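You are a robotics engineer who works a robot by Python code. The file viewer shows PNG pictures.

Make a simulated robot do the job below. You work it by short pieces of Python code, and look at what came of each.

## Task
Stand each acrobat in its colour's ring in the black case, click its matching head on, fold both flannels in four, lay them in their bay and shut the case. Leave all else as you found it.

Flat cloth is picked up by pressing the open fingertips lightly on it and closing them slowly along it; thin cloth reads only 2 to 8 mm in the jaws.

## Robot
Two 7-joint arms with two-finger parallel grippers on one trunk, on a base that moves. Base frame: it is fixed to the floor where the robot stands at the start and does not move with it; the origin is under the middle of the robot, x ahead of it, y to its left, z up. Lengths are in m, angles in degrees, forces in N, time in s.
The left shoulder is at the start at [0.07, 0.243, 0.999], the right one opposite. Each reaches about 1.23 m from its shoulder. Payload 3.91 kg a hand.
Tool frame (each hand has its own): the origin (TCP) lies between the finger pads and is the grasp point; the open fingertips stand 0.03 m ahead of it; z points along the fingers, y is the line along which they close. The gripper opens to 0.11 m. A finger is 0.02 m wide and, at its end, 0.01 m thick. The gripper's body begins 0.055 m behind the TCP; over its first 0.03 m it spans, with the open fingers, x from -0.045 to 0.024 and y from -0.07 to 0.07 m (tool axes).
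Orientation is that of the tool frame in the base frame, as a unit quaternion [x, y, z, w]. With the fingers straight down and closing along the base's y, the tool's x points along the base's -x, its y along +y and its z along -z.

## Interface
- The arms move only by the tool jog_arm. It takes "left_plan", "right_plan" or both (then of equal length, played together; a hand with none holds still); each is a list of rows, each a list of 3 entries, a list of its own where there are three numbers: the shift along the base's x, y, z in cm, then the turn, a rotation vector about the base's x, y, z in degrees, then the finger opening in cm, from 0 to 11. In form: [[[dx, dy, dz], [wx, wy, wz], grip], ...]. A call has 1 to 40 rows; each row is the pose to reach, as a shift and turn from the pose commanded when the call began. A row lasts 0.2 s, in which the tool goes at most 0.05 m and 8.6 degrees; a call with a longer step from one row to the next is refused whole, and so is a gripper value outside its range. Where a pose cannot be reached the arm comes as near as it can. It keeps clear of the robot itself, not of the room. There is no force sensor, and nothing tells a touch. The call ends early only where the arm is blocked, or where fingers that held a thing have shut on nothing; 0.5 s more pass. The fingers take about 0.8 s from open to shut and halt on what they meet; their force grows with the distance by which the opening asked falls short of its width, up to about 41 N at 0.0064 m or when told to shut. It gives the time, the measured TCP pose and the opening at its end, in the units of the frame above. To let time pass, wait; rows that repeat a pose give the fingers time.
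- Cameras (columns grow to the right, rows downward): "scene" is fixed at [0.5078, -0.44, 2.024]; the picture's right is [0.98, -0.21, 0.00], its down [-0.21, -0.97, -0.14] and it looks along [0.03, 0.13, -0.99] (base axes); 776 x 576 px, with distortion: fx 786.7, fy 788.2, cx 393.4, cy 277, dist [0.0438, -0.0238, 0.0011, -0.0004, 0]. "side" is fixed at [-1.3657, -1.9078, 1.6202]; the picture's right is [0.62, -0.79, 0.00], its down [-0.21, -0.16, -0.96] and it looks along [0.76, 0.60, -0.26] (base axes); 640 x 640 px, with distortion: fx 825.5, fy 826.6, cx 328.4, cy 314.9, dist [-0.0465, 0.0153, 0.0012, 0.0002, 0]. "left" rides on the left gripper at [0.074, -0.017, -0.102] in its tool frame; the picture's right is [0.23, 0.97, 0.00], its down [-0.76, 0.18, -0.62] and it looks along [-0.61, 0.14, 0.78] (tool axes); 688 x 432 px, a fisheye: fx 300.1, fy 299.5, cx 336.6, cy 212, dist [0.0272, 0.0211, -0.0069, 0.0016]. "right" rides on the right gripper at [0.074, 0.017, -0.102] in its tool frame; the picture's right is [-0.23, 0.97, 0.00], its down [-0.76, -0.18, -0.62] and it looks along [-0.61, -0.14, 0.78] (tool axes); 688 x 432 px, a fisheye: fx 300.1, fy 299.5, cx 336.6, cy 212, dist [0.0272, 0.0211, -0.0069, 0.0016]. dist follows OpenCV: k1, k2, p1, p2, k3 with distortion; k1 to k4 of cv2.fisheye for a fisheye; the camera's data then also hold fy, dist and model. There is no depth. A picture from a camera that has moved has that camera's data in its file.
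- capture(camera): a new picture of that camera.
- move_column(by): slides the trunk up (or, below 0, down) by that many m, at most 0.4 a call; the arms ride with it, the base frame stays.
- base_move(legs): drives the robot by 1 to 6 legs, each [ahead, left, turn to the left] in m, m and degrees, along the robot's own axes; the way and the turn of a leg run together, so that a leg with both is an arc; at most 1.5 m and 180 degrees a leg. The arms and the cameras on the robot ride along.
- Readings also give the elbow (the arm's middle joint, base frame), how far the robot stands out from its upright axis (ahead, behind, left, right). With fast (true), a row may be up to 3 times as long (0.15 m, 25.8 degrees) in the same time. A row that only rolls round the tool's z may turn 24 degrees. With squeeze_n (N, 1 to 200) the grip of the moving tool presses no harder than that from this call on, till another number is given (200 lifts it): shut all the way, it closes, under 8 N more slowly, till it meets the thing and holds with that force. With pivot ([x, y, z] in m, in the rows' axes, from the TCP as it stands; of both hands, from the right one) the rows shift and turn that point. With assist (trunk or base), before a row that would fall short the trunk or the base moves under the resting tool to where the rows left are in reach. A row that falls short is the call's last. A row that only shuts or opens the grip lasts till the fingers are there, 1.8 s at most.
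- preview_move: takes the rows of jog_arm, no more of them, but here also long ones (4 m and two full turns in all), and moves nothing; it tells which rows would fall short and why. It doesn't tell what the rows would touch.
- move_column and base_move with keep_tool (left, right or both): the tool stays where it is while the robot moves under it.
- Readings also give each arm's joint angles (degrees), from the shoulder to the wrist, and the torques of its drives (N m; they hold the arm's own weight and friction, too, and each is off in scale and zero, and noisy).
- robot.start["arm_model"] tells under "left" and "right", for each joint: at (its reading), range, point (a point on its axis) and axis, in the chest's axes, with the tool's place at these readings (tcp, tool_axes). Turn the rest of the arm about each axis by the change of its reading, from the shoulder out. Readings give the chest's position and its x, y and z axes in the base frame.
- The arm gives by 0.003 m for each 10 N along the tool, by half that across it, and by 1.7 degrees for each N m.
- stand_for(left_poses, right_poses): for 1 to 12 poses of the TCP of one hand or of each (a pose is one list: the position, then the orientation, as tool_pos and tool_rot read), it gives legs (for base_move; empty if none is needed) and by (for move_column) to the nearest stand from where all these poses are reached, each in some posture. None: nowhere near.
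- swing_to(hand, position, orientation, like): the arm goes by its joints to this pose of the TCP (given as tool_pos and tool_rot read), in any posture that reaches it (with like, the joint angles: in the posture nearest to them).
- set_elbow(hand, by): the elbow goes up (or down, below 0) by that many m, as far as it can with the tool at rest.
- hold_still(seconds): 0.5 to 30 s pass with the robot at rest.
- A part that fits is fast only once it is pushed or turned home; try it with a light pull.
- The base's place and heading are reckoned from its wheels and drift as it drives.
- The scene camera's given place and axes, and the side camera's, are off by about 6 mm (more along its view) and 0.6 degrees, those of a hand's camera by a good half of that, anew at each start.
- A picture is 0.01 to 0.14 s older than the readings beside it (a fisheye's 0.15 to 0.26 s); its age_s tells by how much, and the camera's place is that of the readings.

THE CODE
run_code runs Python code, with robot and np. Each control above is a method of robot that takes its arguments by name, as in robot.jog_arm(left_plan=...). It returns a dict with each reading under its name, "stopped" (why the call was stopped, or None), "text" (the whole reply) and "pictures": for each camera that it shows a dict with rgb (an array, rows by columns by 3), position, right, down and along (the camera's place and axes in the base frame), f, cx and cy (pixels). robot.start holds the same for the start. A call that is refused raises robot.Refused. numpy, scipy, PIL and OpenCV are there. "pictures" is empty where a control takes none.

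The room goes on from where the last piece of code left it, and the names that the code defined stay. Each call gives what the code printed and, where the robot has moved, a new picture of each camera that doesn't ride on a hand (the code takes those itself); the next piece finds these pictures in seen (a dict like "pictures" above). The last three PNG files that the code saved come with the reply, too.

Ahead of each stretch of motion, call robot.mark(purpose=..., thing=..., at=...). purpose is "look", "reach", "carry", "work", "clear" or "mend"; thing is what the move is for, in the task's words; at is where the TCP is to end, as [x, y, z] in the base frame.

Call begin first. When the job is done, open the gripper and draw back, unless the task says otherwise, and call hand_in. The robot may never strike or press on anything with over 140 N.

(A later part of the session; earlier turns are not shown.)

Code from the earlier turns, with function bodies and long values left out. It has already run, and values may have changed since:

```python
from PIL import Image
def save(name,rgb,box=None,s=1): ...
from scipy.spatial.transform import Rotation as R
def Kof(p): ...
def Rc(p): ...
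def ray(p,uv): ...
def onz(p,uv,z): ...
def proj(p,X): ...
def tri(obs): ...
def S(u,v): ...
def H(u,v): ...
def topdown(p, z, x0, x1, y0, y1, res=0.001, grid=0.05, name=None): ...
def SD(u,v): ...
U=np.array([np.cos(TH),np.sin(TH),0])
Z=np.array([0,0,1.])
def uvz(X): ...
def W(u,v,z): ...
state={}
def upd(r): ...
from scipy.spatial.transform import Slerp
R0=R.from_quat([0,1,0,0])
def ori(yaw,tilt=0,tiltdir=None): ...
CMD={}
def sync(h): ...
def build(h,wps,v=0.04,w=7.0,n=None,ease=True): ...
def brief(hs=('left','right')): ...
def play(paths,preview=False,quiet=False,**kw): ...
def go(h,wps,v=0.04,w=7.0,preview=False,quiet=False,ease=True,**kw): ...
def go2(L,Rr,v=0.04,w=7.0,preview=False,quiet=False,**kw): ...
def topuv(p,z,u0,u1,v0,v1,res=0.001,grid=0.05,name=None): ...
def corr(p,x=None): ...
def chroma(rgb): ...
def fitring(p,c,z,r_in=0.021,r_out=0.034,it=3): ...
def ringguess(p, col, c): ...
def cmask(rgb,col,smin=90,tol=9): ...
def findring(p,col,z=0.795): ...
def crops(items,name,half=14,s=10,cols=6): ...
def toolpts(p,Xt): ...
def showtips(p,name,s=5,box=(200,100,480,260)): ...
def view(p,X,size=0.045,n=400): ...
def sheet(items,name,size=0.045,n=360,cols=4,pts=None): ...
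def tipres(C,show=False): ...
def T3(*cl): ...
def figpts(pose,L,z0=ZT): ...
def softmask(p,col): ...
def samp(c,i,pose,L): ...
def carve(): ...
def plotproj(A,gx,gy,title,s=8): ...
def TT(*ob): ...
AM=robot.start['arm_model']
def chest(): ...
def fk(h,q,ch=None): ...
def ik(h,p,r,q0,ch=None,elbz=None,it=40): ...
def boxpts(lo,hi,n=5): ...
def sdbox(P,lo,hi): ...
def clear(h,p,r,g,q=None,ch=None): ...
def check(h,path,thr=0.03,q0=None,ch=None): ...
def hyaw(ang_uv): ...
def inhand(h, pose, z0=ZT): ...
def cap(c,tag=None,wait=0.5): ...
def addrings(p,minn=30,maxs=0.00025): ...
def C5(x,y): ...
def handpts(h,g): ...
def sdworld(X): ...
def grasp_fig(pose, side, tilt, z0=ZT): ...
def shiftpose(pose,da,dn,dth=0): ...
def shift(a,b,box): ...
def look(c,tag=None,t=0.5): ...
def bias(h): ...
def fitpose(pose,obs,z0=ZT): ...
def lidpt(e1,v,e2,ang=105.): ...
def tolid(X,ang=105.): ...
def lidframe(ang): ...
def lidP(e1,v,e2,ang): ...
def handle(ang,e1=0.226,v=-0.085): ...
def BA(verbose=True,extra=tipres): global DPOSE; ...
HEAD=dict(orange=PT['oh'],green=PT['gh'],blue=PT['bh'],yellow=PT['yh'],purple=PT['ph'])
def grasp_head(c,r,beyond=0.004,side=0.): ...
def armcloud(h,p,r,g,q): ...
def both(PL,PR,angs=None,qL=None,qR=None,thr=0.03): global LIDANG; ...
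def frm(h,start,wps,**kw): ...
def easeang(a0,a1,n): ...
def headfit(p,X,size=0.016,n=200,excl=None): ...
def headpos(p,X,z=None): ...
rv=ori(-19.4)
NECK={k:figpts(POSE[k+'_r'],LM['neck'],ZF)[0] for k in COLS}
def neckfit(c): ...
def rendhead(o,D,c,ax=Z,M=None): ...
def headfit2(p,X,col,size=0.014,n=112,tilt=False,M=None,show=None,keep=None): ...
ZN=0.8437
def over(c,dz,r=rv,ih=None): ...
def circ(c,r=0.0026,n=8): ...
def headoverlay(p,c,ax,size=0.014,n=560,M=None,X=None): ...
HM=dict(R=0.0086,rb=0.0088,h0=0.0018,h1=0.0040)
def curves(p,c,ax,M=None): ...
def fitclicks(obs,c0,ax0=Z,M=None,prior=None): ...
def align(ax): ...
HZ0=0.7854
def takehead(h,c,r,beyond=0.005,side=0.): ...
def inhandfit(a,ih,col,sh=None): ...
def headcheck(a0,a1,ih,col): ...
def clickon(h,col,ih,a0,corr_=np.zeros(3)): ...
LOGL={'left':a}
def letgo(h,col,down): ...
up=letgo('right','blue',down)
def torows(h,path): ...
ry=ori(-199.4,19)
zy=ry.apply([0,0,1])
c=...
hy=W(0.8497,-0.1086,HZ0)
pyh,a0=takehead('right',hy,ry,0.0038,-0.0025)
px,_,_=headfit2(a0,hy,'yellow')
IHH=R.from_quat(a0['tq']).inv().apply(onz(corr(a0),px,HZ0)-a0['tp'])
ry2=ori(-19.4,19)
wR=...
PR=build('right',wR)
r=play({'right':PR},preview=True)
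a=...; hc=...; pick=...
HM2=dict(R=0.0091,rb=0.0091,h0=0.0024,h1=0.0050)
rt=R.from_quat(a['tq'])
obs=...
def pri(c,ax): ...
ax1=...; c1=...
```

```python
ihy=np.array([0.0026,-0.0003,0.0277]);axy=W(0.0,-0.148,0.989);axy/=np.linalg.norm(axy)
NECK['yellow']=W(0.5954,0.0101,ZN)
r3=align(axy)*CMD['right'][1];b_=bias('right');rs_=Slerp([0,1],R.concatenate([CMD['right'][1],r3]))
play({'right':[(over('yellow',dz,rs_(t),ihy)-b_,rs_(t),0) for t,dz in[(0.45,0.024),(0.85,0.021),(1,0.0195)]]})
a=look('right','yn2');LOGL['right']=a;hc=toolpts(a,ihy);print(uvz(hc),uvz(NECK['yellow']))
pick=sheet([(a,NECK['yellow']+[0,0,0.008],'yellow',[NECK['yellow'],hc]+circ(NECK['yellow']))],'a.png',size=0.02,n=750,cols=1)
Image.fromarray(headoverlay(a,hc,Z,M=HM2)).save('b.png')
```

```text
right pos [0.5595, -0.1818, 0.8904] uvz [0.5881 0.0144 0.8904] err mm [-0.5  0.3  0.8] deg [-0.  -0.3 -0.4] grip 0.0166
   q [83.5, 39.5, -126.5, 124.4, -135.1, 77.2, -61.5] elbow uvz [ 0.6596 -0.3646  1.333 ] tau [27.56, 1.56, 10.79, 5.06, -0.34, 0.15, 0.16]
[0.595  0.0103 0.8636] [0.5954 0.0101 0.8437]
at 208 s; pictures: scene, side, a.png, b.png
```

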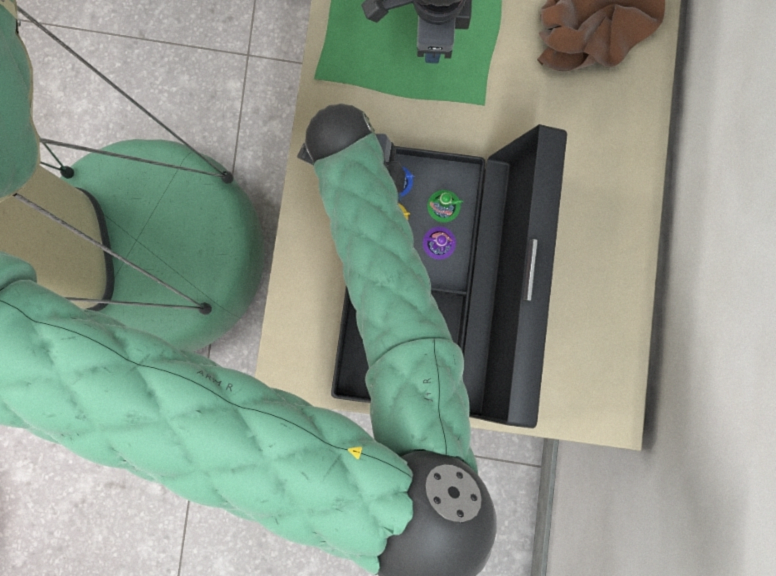

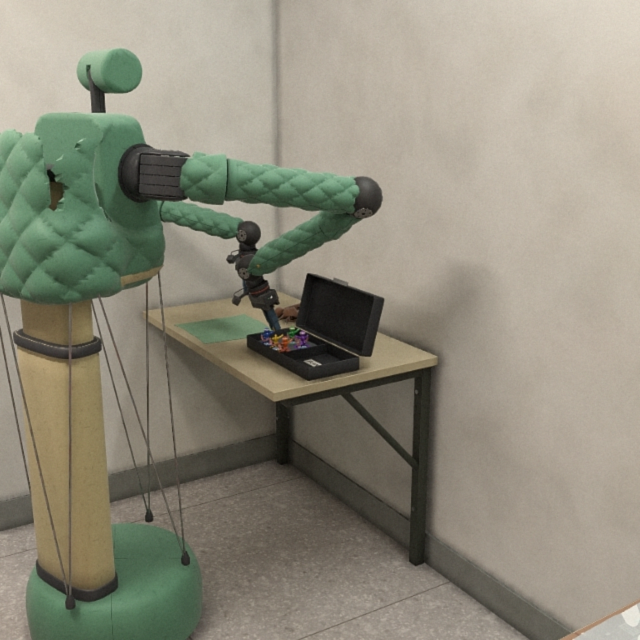

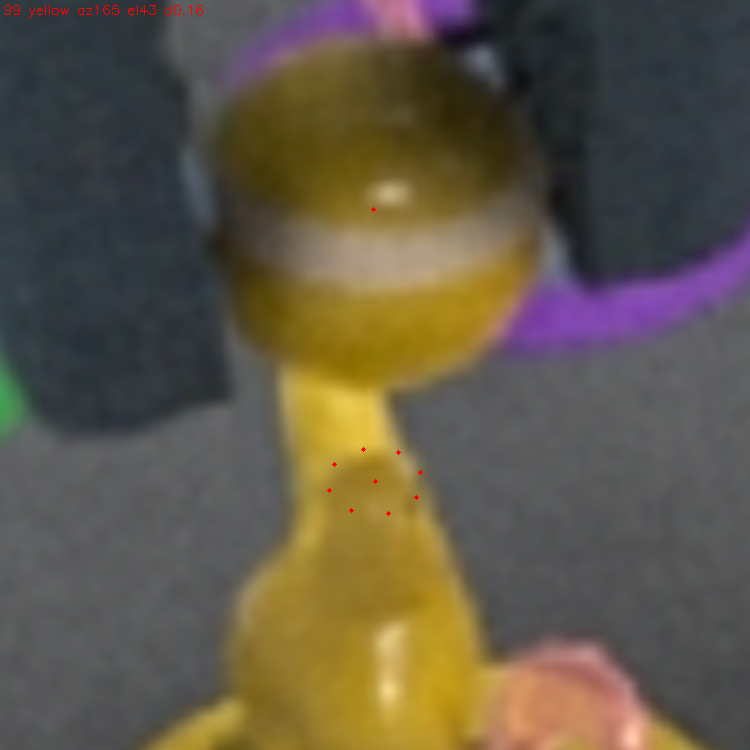

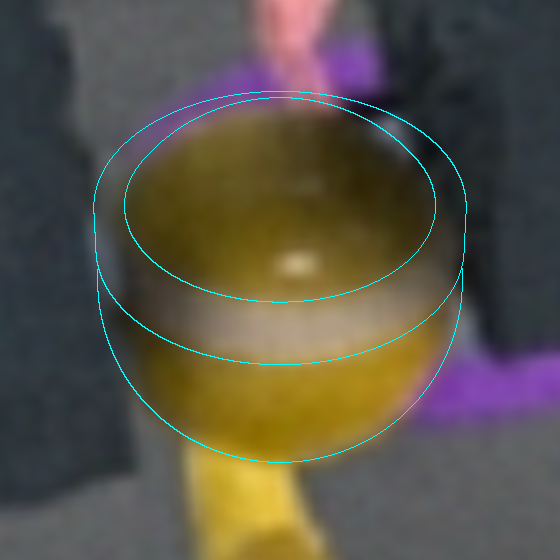

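```python
down=clickon('right','yellow',ihy,a,W(0.0002,0.0004,0))
```

```text
inserted: err [0.1 0.1 0.1] head px [array([339.7319, 164.0689]), array([339.3046, 164.021 ])]
pressed: err [0.1 0.9 3.8] head centre [0.5959 0.011  0.8426] px [339.6956 164.5603] 0.0163
right pos [0.5607, -0.1818, 0.8741] uvz [0.5893 0.0148 0.8741] err mm [0.1 0.3 0.4] deg [-0.1 -0.2 -0.5] grip 0.0163
   q [82.1, 39.0, -126.7, 123.0, -136.1, 76.5, -61.4] elbow uvz [ 0.6595 -0.3615  1.322 ] tau [26.71, 0.81, 11.37, 7.17, -0.37, 0.08, 0.16]
at 212 s; pictures: scene, side, a.png
```

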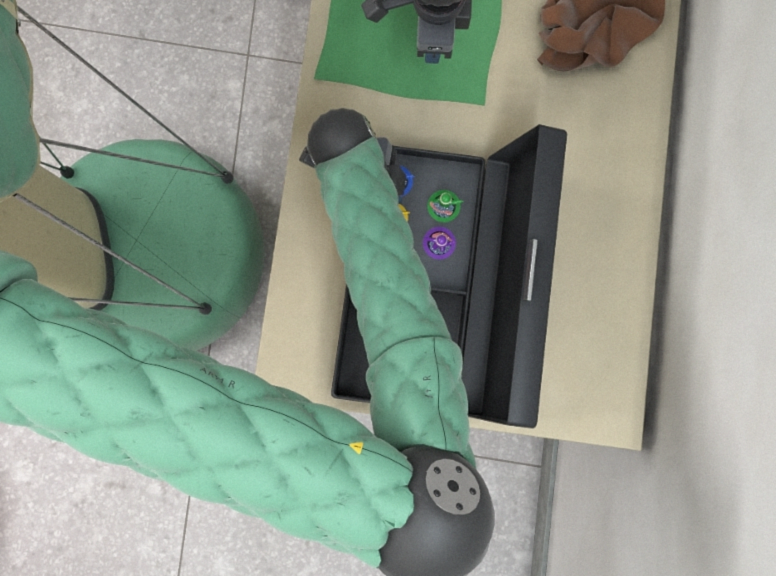

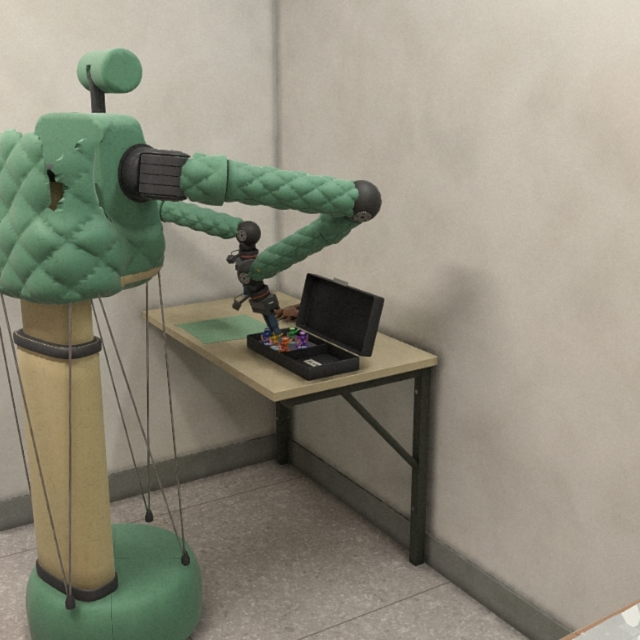

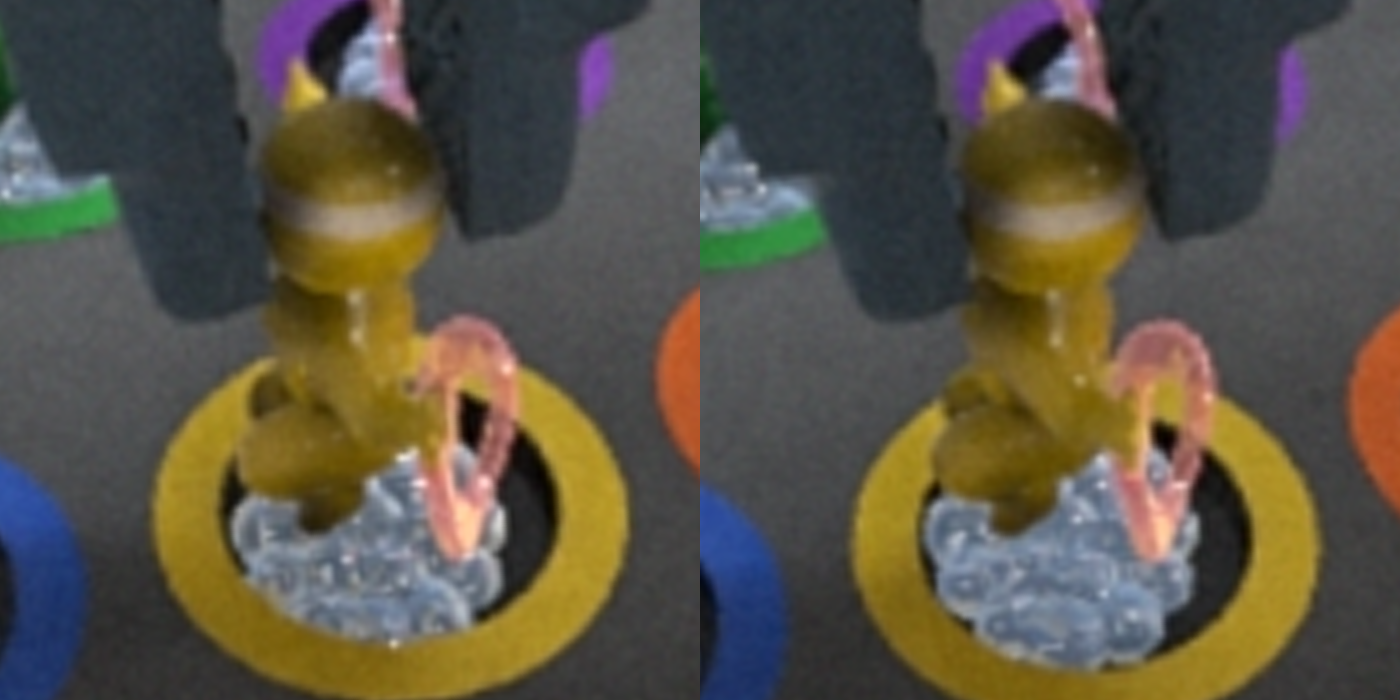

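```python
down=(down[0]+W(0,-0.0012,0),down[1],0)
up=letgo('right','yellow',down)
a=cap('right','yrel2',wait=0);l=cap('left','green0',wait=0);l['settled']=True
pick=sheet([(x,NECK['yellow']-[0,0,0.02],'yellow') for x in(a,l)],'a.png',size=0.045,n=500,cols=2)
topuv(corr(l),0.7795,0.40,0.80,0.16,0.56,res=0.0005,name='b.png')
rc=ori(-109.4)
for ez in(0.98,1.05,1.12,1.3,1.4):
    for P_,r_ in[(W(0.70,0.48,0.808),rc),(W(0.47,0.487,0.82),ori(-109.4,40,U))]:
        q,e=ik('left',P_,r_,[40,20,-40,90,40,-90,-20] if ez<1.2 else [90,30,-110,90,80,-70,-20],elbz=ez,it=150);print(ez,np.round(q),round(e,4),uvz(fk('left',q)[2][3]))
```

```text
0.98 [ 31.  22. -34.  80.  34. -96. -83.] 0.0002 [0.2015 0.5221 0.9801]
0.98 [ -8.  40. -19. 117.  24. -53. -75.] 0.0 [-0.1462  0.5668  0.9801]
1.05 [ 40.  31. -54.  80.  49. -87. -73.] 0.0002 [0.2167 0.6001 1.05  ]
1.05 [  0.  52. -34. 117.  21. -47. -59.] 0.0 [-0.1166  0.6537  1.05  ]
1.12 [ 51.  35. -73.  80.  60. -78. -66.] 0.0 [0.2429 0.6438 1.12  ]
1.12 [ 15.  60. -54. 117.  16. -43. -42.] 0.0 [-0.0704  0.7148  1.12  ]
1.3 [  80.   32. -121.   80.   87.  -53.  -58.] 0.0 [0.3417 0.6563 1.3   ]
1.3 [  75.   59. -129.  117.   -3.  -40.    6.] 0.0 [0.1112 0.7748 1.3   ]
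1.4 [  93.   20. -147.   80.  111.  -35.  -63.] 0.0186 [0.4211 0.5857 1.4006]
1.4 [  95.   44. -147.  118.  -16.  -43.   37.] 0.0827 [0.2481 0.7334 1.404 ]
at 214 s; pictures: scene, side, a.png, b.png
```

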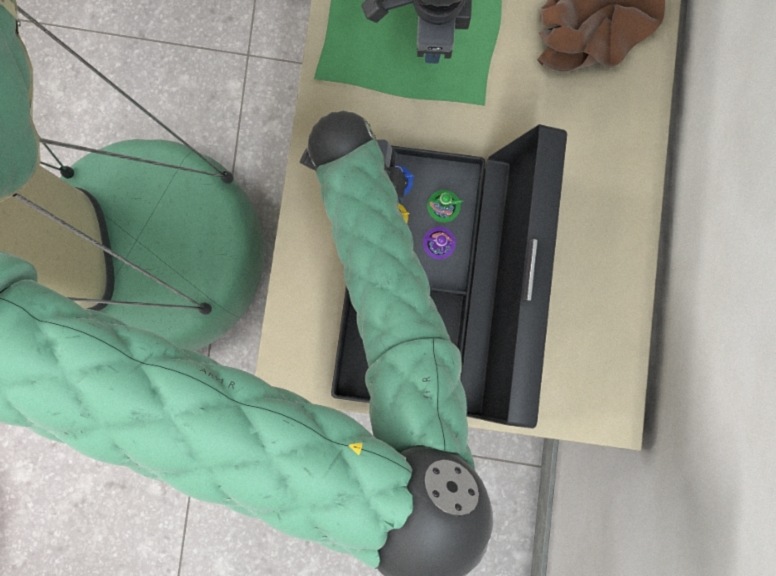

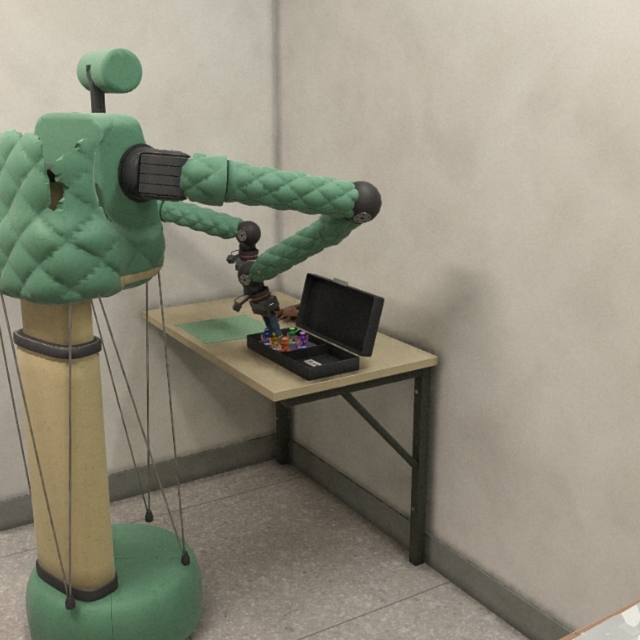

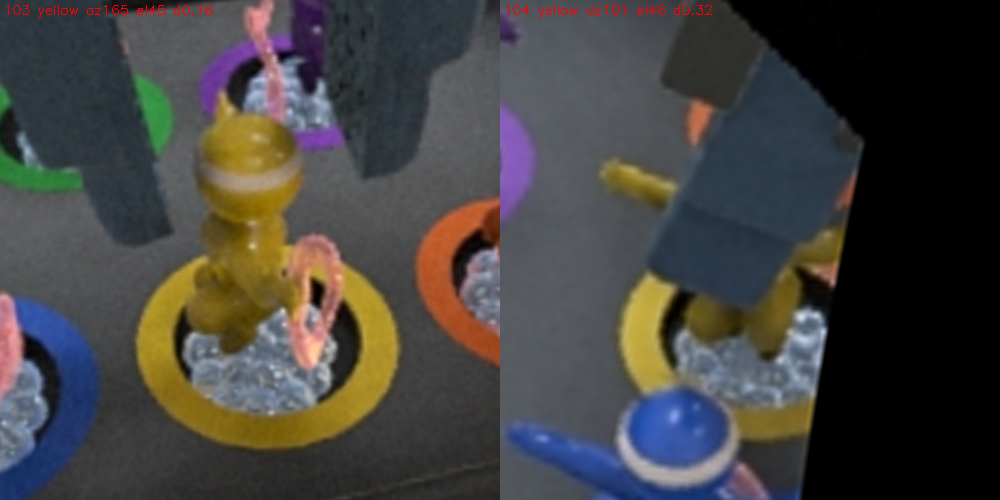

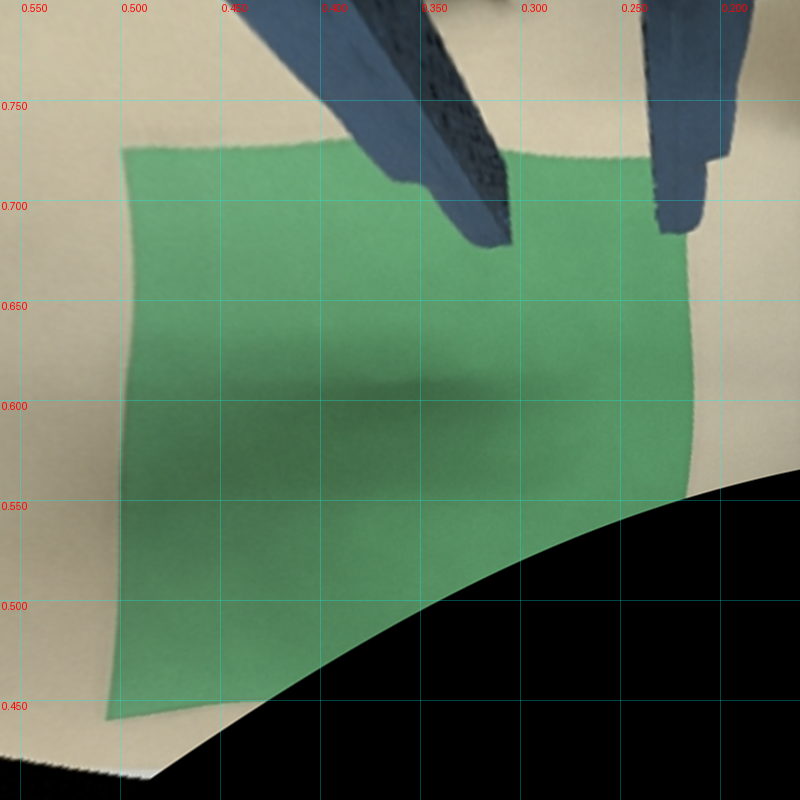

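```python
brief()
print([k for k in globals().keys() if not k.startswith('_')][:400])
```

```text
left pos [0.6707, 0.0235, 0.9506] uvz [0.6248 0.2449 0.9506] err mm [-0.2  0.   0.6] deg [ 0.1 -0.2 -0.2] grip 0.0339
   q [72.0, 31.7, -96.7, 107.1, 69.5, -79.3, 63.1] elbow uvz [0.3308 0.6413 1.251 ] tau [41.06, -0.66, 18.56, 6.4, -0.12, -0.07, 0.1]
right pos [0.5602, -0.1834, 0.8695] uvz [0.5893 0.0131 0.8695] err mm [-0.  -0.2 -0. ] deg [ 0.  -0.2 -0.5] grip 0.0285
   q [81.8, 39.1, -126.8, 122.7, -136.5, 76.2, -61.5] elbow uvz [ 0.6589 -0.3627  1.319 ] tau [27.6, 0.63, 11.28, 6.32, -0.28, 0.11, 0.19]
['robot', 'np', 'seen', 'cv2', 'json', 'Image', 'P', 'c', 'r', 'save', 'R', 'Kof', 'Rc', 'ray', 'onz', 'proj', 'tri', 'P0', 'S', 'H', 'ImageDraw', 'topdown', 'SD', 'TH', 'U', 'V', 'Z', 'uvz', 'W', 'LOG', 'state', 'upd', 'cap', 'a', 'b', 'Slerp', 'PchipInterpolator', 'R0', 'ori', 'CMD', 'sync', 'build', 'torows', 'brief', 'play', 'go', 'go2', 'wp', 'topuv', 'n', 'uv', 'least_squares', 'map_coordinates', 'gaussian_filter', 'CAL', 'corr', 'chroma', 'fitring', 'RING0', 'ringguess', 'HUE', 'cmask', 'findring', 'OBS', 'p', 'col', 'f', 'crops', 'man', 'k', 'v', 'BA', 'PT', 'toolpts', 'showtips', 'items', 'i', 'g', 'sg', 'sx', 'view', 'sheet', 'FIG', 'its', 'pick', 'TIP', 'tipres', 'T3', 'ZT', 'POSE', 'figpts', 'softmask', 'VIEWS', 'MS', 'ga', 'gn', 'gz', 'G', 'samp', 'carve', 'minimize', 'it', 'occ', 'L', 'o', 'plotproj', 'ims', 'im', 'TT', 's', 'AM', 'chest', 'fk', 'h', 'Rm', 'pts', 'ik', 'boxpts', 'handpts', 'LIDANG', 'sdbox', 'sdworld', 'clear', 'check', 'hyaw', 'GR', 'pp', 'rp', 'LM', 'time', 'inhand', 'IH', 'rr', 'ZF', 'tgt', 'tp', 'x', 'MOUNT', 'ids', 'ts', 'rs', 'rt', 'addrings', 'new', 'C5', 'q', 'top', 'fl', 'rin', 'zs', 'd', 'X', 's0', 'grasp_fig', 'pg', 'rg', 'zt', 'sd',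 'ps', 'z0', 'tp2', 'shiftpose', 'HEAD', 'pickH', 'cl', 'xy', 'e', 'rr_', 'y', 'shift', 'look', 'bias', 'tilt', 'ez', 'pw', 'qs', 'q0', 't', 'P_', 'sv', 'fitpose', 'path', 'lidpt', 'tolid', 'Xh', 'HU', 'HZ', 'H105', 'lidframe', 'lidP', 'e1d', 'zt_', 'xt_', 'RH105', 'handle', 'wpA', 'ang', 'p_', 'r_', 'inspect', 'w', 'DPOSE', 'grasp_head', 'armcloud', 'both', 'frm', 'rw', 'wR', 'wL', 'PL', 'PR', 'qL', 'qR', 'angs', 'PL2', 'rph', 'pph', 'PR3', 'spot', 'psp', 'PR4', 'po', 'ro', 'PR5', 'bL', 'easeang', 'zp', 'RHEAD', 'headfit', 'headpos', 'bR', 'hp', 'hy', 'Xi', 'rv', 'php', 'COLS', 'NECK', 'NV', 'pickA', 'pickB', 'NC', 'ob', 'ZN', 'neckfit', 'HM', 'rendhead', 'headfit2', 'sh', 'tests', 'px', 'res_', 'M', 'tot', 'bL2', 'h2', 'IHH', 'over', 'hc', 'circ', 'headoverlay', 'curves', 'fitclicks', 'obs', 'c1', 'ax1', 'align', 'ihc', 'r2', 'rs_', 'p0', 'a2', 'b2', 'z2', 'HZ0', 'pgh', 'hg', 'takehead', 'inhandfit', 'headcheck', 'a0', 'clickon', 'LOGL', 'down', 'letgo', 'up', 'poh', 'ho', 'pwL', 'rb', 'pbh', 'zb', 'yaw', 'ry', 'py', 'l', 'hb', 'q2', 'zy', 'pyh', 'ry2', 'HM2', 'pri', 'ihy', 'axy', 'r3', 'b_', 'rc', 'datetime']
at 214 s; pictures: none, as the robot has not moved
```

```python
print(up, uvz(up))
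```

```text
[ 0.5511 -0.1748  0.9022] [0.5779 0.0182 0.9022]
at 214 s; pictures: none, as the robot has not moved
```

```python
pS=cap('scene','pre-cloth',wait=0);pD=cap('side','pre-cloth',wait=0);pL=cap('left','pre-cloth',wait=0)
save('s.png',pS['rgb'],None,1.5);save('d.png',pD['rgb'],(120,120,520,480),3);save('l.png',pL['rgb'],None,2)
print(state['text'] if 'text' in state else state.keys())
```

```text
dict_keys(['stopped', 'clock', 'left_tool_pos', 'left_tool_rot', 'left_grip_width', 'left_joint angles', 'left_joint torques', 'left_elbow', 'right_tool_pos', 'right_tool_rot', 'right_grip_width', 'right_joint angles', 'right_joint torques', 'right_elbow', 'trunk travel left (down, up)', 'robot x, y, heading', 'stands out', 'chest position', 'chest axes', 'arm_model', 'taken', "left joints allow a turn about the tool's z of", "right joints allow a turn about the tool's z of"])
at 214 s; pictures: s.png, d.png, l.png
```

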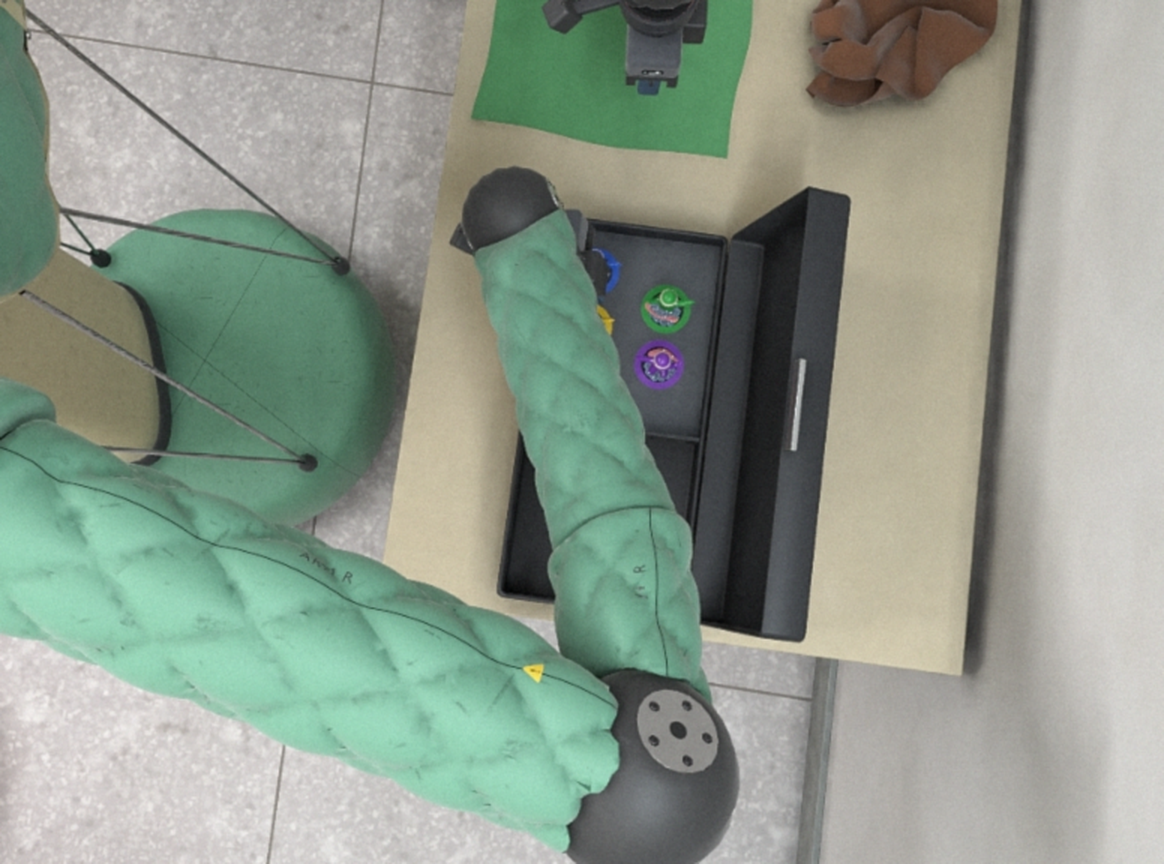

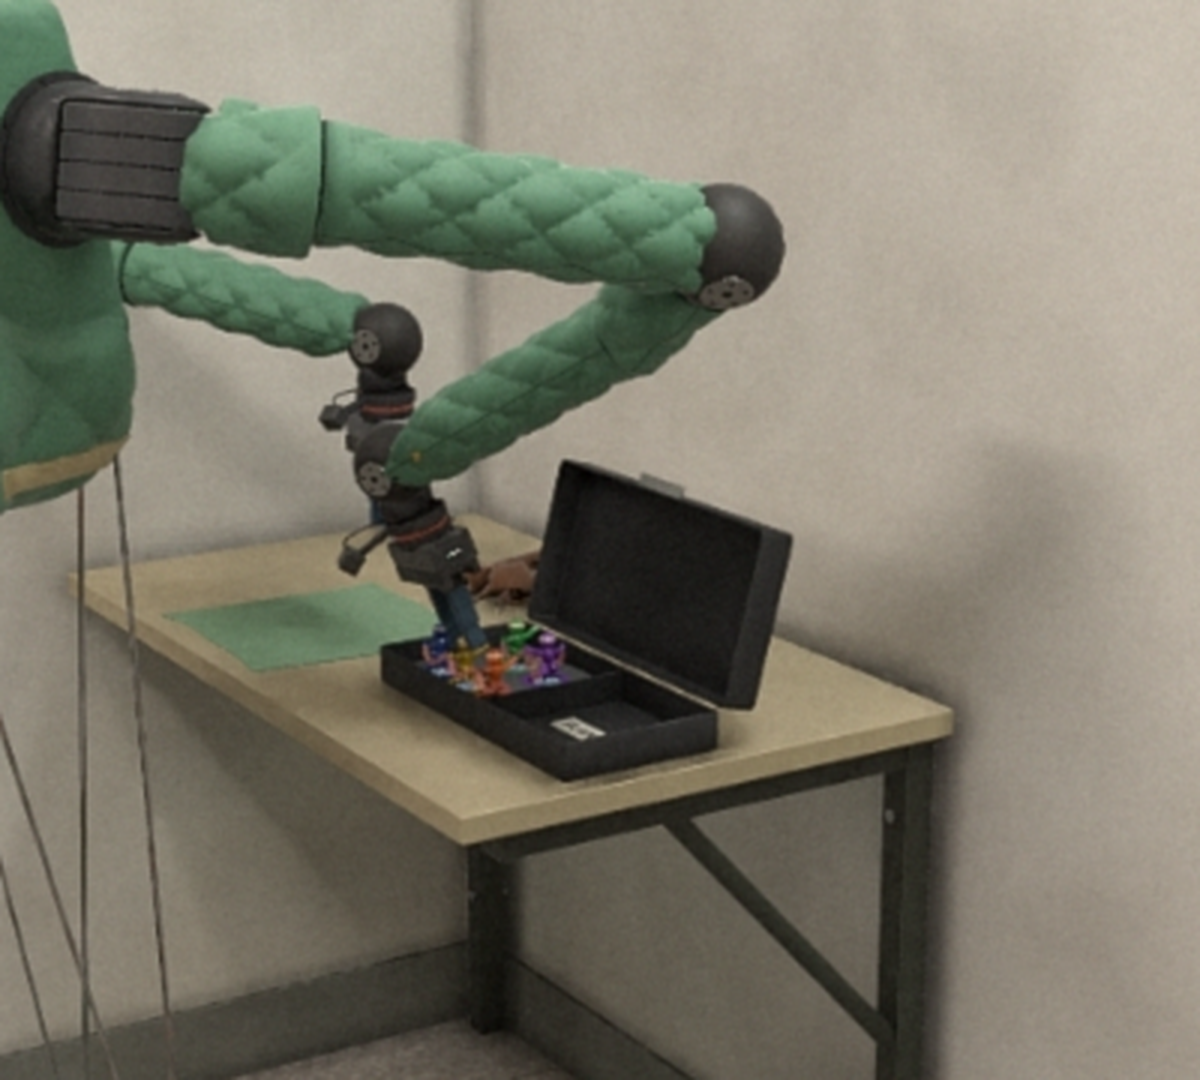

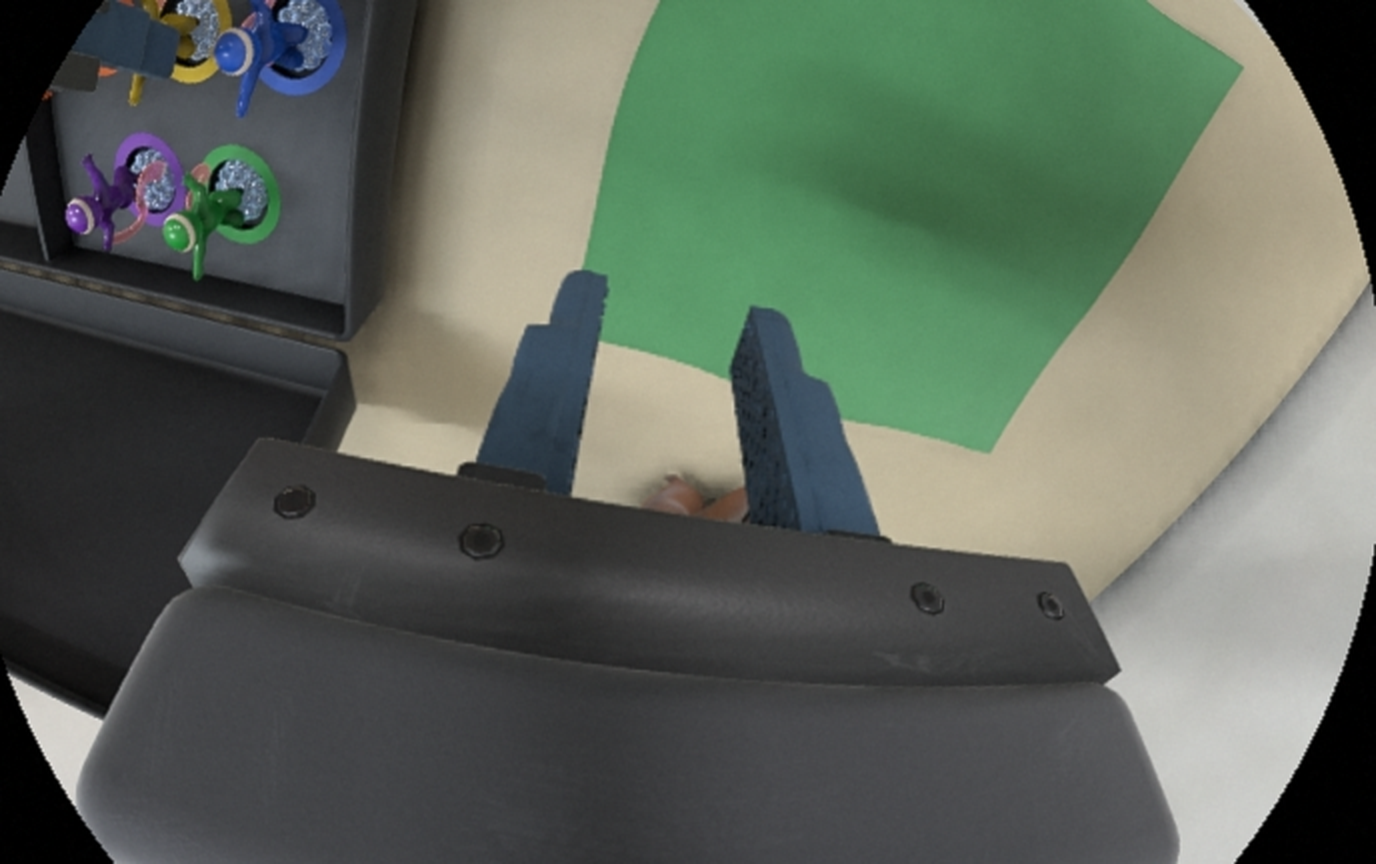

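```python
print(np.array(AM['left']['range']).tolist());print(np.array(AM['right']['range']).tolist())
def swivel(h,p,r,ch=None,n=60,seed=0):
    rs=np.random.RandomState(seed);rg=np.array(AM[h]['range']);out=[]
    for k in range(n):
        q0=rg[:,0]+(rg[:,1]-rg[:,0])*rs.uniform(0.1,0.9,7)
        q,e=ik(h,p,r,q0,ch,it=60)
        if e<1e-3:
            el=uvz(fk(h,q,ch)[2][3]);m=np.minimum(q-rg[:,0],rg[:,1]-q).min()
            out.append((el[2],el,q,m))
    out.sort(key=lambda x:x[0]);return out
for nm,p,r in [('start',W(0.70,0.479,0.807),ori(-109.4)),('end',W(0.46,0.487,0.815),ori(-109.4,40,U))]:
    print(nm)
    for z,el,q,m in swivel('left',p,r,n=40): print('  ',np.round(el,2),np.round(q),round(m))
```

```text
[[-66.0, 170.0], [-23.0, 147.0], [-147.0, 147.0], [2.0, 144.0], [-164.0, 164.0], [-115.0, 115.0], [-172.0, 172.0]]
[[-66.0, 170.0], [-23.0, 147.0], [-147.0, 147.0], [2.0, 144.0], [-164.0, 164.0], [-115.0, 115.0], [-172.0, 172.0]]
start
   [0.21 0.39 0.93] [  24.    6.  -10.   80.   10. -102. -100.] 13
   [0.21 0.41 0.93] [  25.    9.  -14.   80.   13. -102.  -97.] 13
   [0.26 0.24 0.93] [ 25. -12.  12.  80. 164. 101.  61.] 0
   [0.26 0.24 0.93] [ 25. -12.  12.  80. 164. 101.  61.] 0
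   [0.21 0.42 0.93] [  25.   10.  -16.   80. -164.  101.   85.] 0
   [0.21 0.42 0.93] [  25.   10.  -16.   80. -164.  101.   85.] 0
   [0.2  0.44 0.94] [  26.   13.  -20.   80.   20. -100.  -93.] 15
   [0.2  0.51 0.97] [ 30.  20. -31.  80.  31. -97. -85.] 18
   [0.31 0.16 0.98] [ 29. -23.  30.  80. 147.  96.  48.] 0
   [0.31 0.16 0.98] [  29.  -23.   30.   80.  -33.  -96. -132.] 0
   [0.2  0.54 0.99] [ 32.  24. -38.  80.  36. -94. -81.] 21
   [0.24 0.64 1.12] [ 51.  35. -73.  80.  60. -78. -66.] 37
   [0.26 0.66 1.17] [ 59.  36. -85.  80.  67. -72. -63.] 43
   [0.29 0.67 1.22] [  67.   36. -100.   80.   74.  -65.  -61.] 47
   [0.4  0.61 1.38] [  91.   23. -143.   80.  -76.   39.  120.] 4
   [0.42 0.59 1.39] [  93.   21. -147.   80.  -71.   36.  118.] 0
end
   [-0.04  0.17  0.87] [ -10.   -9.   18.  117. -160.   74.   49.] 4
   [0.05 0.08 0.89] [  -4.  -21.   30.  117. -164.   79.   35.] 0
   [0.06 0.07 0.9 ] [  -3.  -23.   31.  117.   15.  -79. -147.] 0
   [0.06 0.07 0.9 ] [  -3.  -23.   31.  117.   15.  -79. -147.] 0
   [0.06 0.07 0.9 ] [  -3.  -23.   31.  117.   15.  -79. -147.] 0
   [-0.15  0.41  0.9 ] [-14.  21.  -3. 117.  26. -61. -99.] 27
   [-0.16  0.49  0.94] [-13.  31. -10. 117.  25. -56. -87.] 27
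   [-0.14  0.62  1.02] [ -5.  48. -27. 117.  22. -49. -66.] 27
   [-0.11  0.68  1.08] [  4.  56. -42. 117.  18. -45. -51.] 27
   [-0.1   0.69  1.09] [  7.  58. -45. 117.  17. -44. -48.] 27
   [-0.09  0.7   1.11] [ 10.  59. -49. 117.  16. -44. -45.] 27
   [-0.01  0.76  1.19] [ 37.  65. -84. 117.   8. -40. -23.] 27
   [-0.01  0.76  1.2 ] [ 40.  65. -87. 117.   7. -40. -21.] 27
   [0.02 0.77 1.22] [ 48.  65. -97. 117.   4. -40. -15.] 27
   [0.04 0.77 1.25] [  58.   64. -109.  117.    1.  -39.   -8.] 27
   [0.18 0.76 1.35] [  86.   52. -146.  117.  -12.  -41.   24.] 1
   [0.18 0.76 1.35] [  87.   52. -147.  117.  -12.  -42.   24.] 0
at 214 s; pictures: none, as the robot has not moved
```

```python
rF=ori(-109.4)
pLpre=W(0.700,0.479,0.905);pRpre=W(0.700,0.237,0.905)
qlike,e=ik('left',pLpre,rF,[30,20,-31,80,31,-97,-85],elbz=1.01);print(np.round(qlike),e,uvz(fk('left',qlike)[2][3]))
q0=np.array(state['left_joint angles'])
for t in np.linspace(0,1,9):
    q=q0+t*(qlike-q0);P_,Rm,pts=fk('left',q);cl=clear('left',P_,R.from_matrix(Rm),4,q);k=min(cl,key=cl.get)
    print(round(t,2),np.round(uvz(P_),3),np.round(uvz(pts[3]),3),k,round(cl[k],3))
PRa=build('right',[(up,None,None,0.02),(W(0.60,0.045,0.965),ori(-45),3.5)],v=0.03)
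qR=check('right',PRa)
PRb=frm('right',PRa[-1],[(W(0.66,0.19,0.95),ori(-90),3.5),(pRpre,rF,3.5)])
qR2=check('right',PRb,q0=qR)
print([np.round(uvz(p[0]),3).tolist() for p in PRa]);print(CMD['right'][1].as_euler('zyx',degrees=True),(CMD['right'][1]*R0.inv()).as_rotvec(degrees=True))
```

```text
[  35.   25.  -36.   87.   39. -103.  -78.] 9.451390633463674e-07 [0.2128 0.5565 1.01  ]
0.0 [0.621 0.246 0.956] [0.335 0.645 1.249] elbow/wall 0.045
0.12 [0.653 0.246 0.967] [0.33  0.636 1.216] elbow/wall 0.054
0.25 [0.681 0.256 0.976] [0.321 0.626 1.183] elbow/wall 0.064
0.38 [0.704 0.275 0.98 ] [0.31  0.615 1.152] elbow/wall 0.075
0.5 [0.721 0.304 0.979] [0.296 0.604 1.121] elbow/wall 0.086
0.62 [0.73  0.34  0.972] [0.279 0.593 1.091] elbow/wall 0.097
0.75 [0.731 0.383 0.957] [0.259 0.581 1.062] elbow/wall 0.109
0.88 [0.721 0.43  0.935] [0.237 0.569 1.035] elbow/wall 0.121
1.0 [0.7   0.479 0.905] [0.213 0.556 1.01 ] fing/table 0.097
right 8 rows; ik err 0.0000 end q [  84.   46. -114.  122. -110.   69.  -54.] elbow [ 0.6464 -0.4149  1.3473] {}
right 11 rows; ik err 0.0002 end q [  75.   26. -104.   94. -105.   71.    1.] elbow [ 0.6752 -0.2323  1.2677] {}
[[0.585, 0.014, 0.879], [0.579, 0.017, 0.897], [0.577, 0.021, 0.912], [0.578, 0.025, 0.926], [0.581, 0.03, 0.939], [0.586, 0.035, 0.951], [0.594, 0.042, 0.961], [0.6, 0.045, 0.965]]
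[-160.1073   15.1058  165.5979] [-11.5542 -17.3429 -17.7756]
at 214 s; pictures: none, as the robot has not moved
```

```python
robot.mark(purpose='clear',thing='yellow acrobat',at=[float(x) for x in W(0.60,0.045,0.965)])
play({'right':PRa},quiet=True)
robot.mark(purpose='reach',thing='green flannel',at=[float(x) for x in pLpre])
r=upd(robot.swing_to(hand='left',position=[float(x) for x in pLpre],orientation=[float(x) for x in rF.as_quat()],like=[float(x) for x in qlike]))
print(r['stopped']);sync('left');brief();print(state['trunk travel left (down, up)'])
if not r['stopped'] and np.linalg.norm(np.array(state['left_tool_pos'])-pLpre)<0.01:
    robot.mark(purpose='reach',thing='green flannel',at=[float(x) for x in pRpre])
    PRb=build('right',[(W(0.66,0.19,0.95),ori(-90),3.5),(pRpre,rF,3.5)])
    play({'right':PRb,'left':build('left',[(pLpre,rF,3.5)],n=len(PRb))},squeeze_n=200)
    pL=look('left','g-pre');pR=cap('right','g-pre',wait=0)
    save('l.png',pL['rgb'],None,2);save('r.png',pR['rgb'],None,2)
```

```text
None
left pos [0.8193, 0.2201, 0.9051] uvz [0.6997 0.4797 0.9051] err mm [0. 0. 0.] deg [0. 0. 0.] grip 0.0339
   q [35.0, 26.1, -35.9, 88.4, 40.1, -102.8, -77.7] elbow uvz [0.2034 0.5604 1.015 ] tau [37.02, 7.15, 13.03, 13.68, -0.09, -0.08, 0.09]
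right pos [0.5812, -0.1566, 0.9654] uvz [0.6002 0.0453 0.9654] err mm [0.3 0.3 0.4] deg [-0.4  0.3 -0.3] grip 0.0344
   q [84.6, 45.8, -114.1, 122.9, -109.7, 69.4, -53.0] elbow uvz [ 0.6431 -0.4171  1.351 ] tau [27.8, -0.07, 13.75, 4.87, -0.08, 0.0, 0.07]
[-0.848, 0.092]
right pos [0.7387, -0.0087, 0.9056] uvz [0.6996 0.2372 0.9056] err mm [-0.3  0.3  0.6] deg [-0.4  0.3 -0.4] grip 0.0344
   q [75.9, 26.0, -103.9, 94.7, -105.4, 71.7, 2.7] elbow uvz [ 0.672  -0.2373  1.272 ] tau [34.52, -0.74, 15.07, 3.03, -0.06, -0.09, 0.1]
left pos [0.8201, 0.2185, 0.9048] uvz [0.701  0.4785 0.9048] err mm [ 0.7 -0.8 -0.2] deg [ 0.3 -0.1 -0.1] grip 0.0339
   q [35.2, 26.0, -36.3, 88.5, 39.8, -103.1, -77.3] elbow uvz [0.2056 0.5601 1.0151] tau [37.59, 6.95, 13.12, 13.36, -0.21, -0.04, 0.24]
at 224 s; pictures: scene, side, l.png, r.png
```

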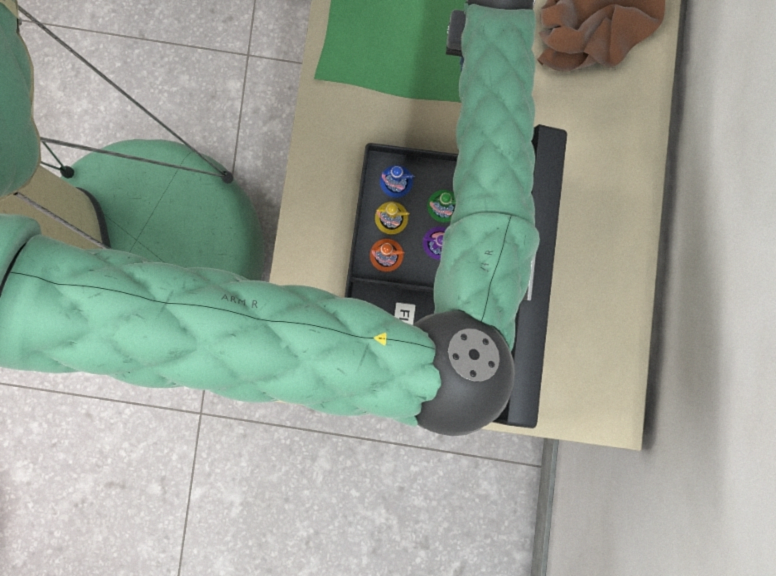

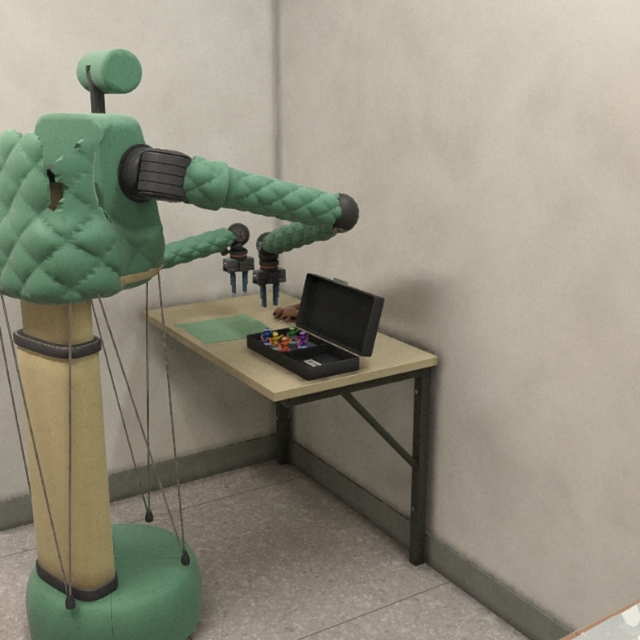

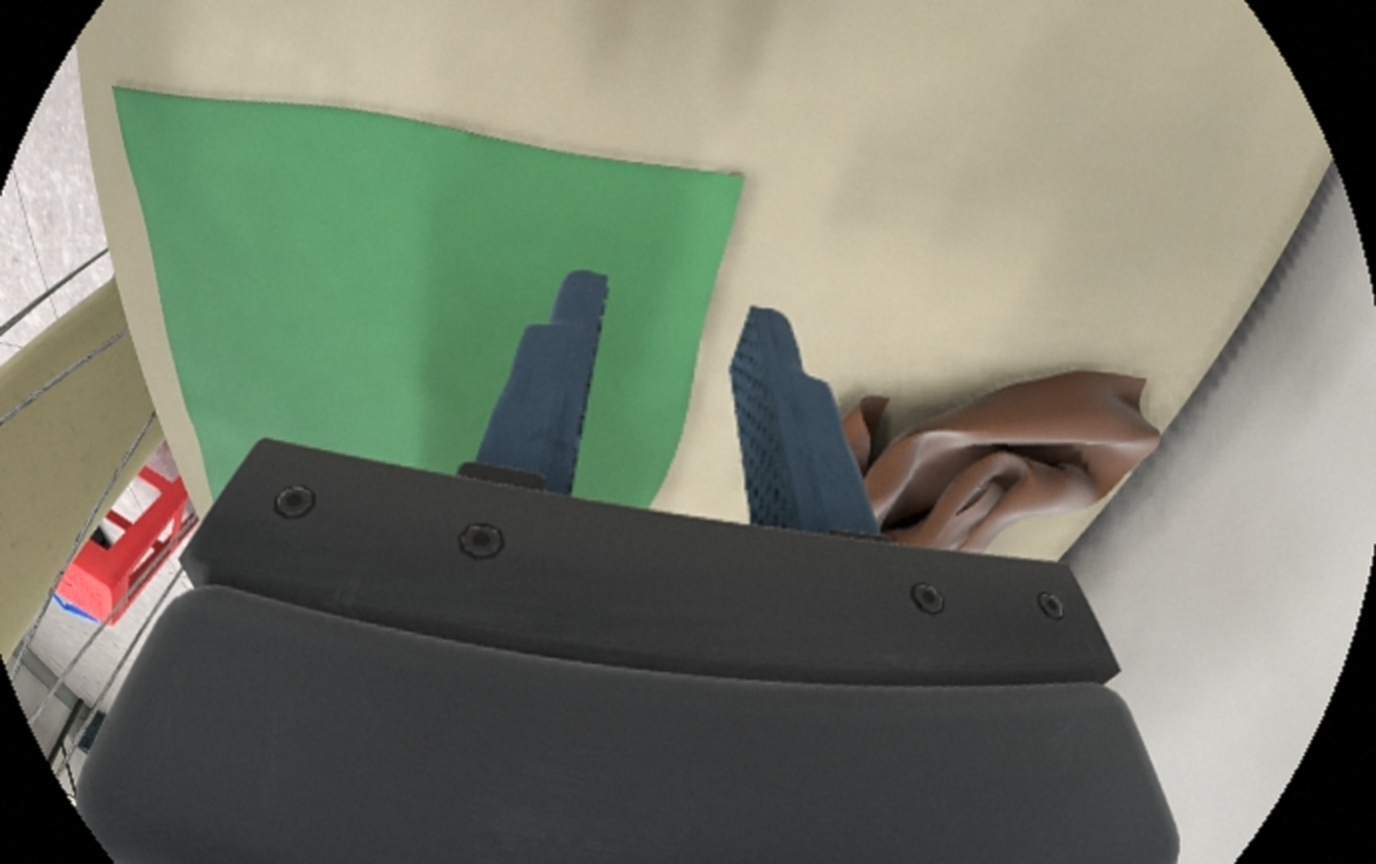

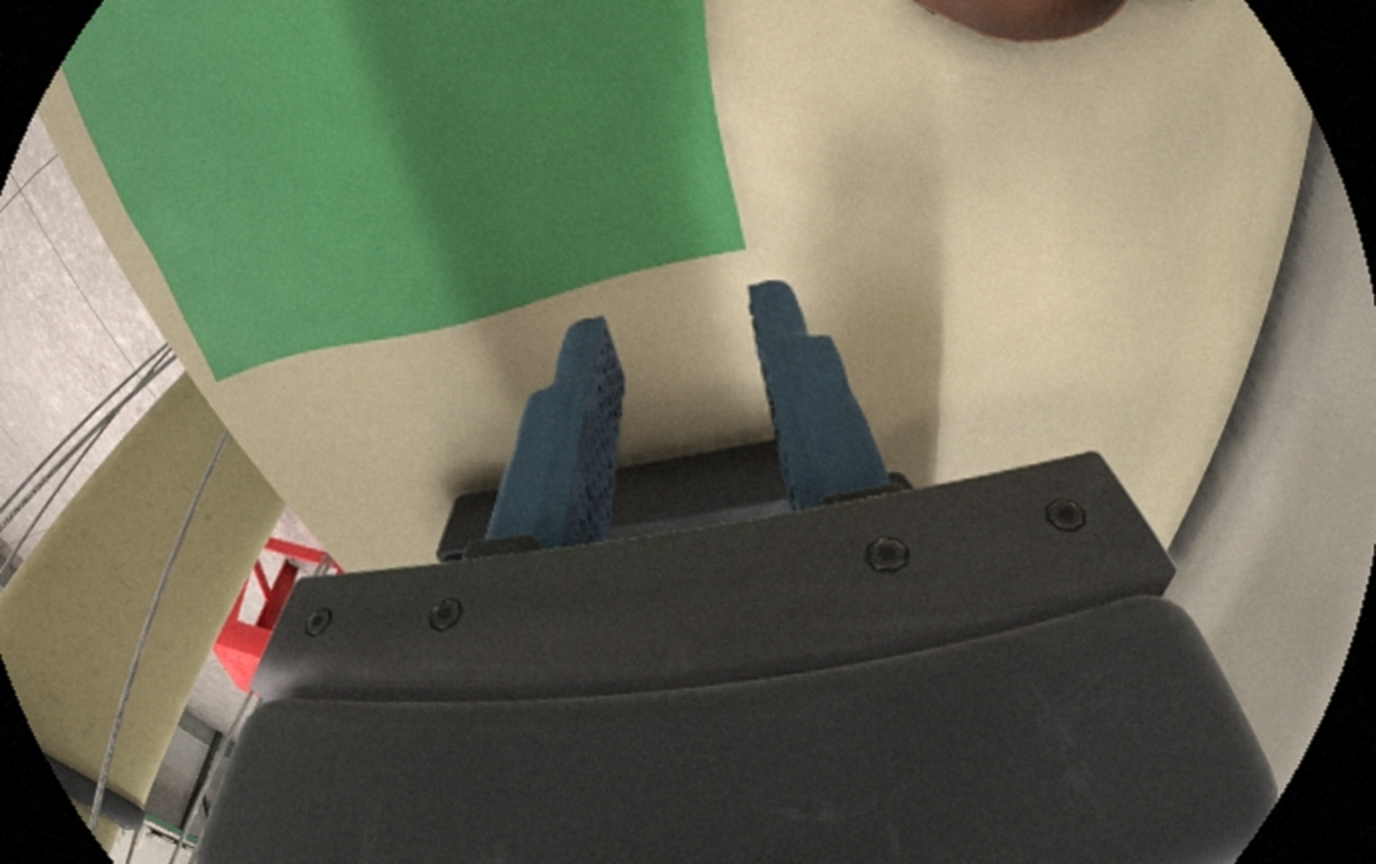

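```python
def UV(p,x,y,z=0.7797): return np.round(uvz(onz(corr(p),H(x,y),z)),4)
print('L: bl',UV(pL,743,175),'fl',UV(pL,113,86))
print('R: br',UV(pR,746,249),'fr',UV(pR,217,381))
a=topuv(corr(pL),0.7797,0.40,0.80,0.30,0.60,res=0.0005,grid=0.05,name='a.png')
b=topuv(corr(pR),0.7797,0.40,0.80,0.15,0.40,res=0.0005,grid=0.05,name='b.png')
save('c.png',pL['rgb'],(400,160,600,300),6)
```

```text
L: bl [0.7246 0.4977 0.7797] fl [0.4402 0.5053 0.7797]
R: br [0.7224 0.2143 0.7797] fr [0.4353 0.2223 0.7797]
at 224 s; pictures: a.png, b.png, c.png
```

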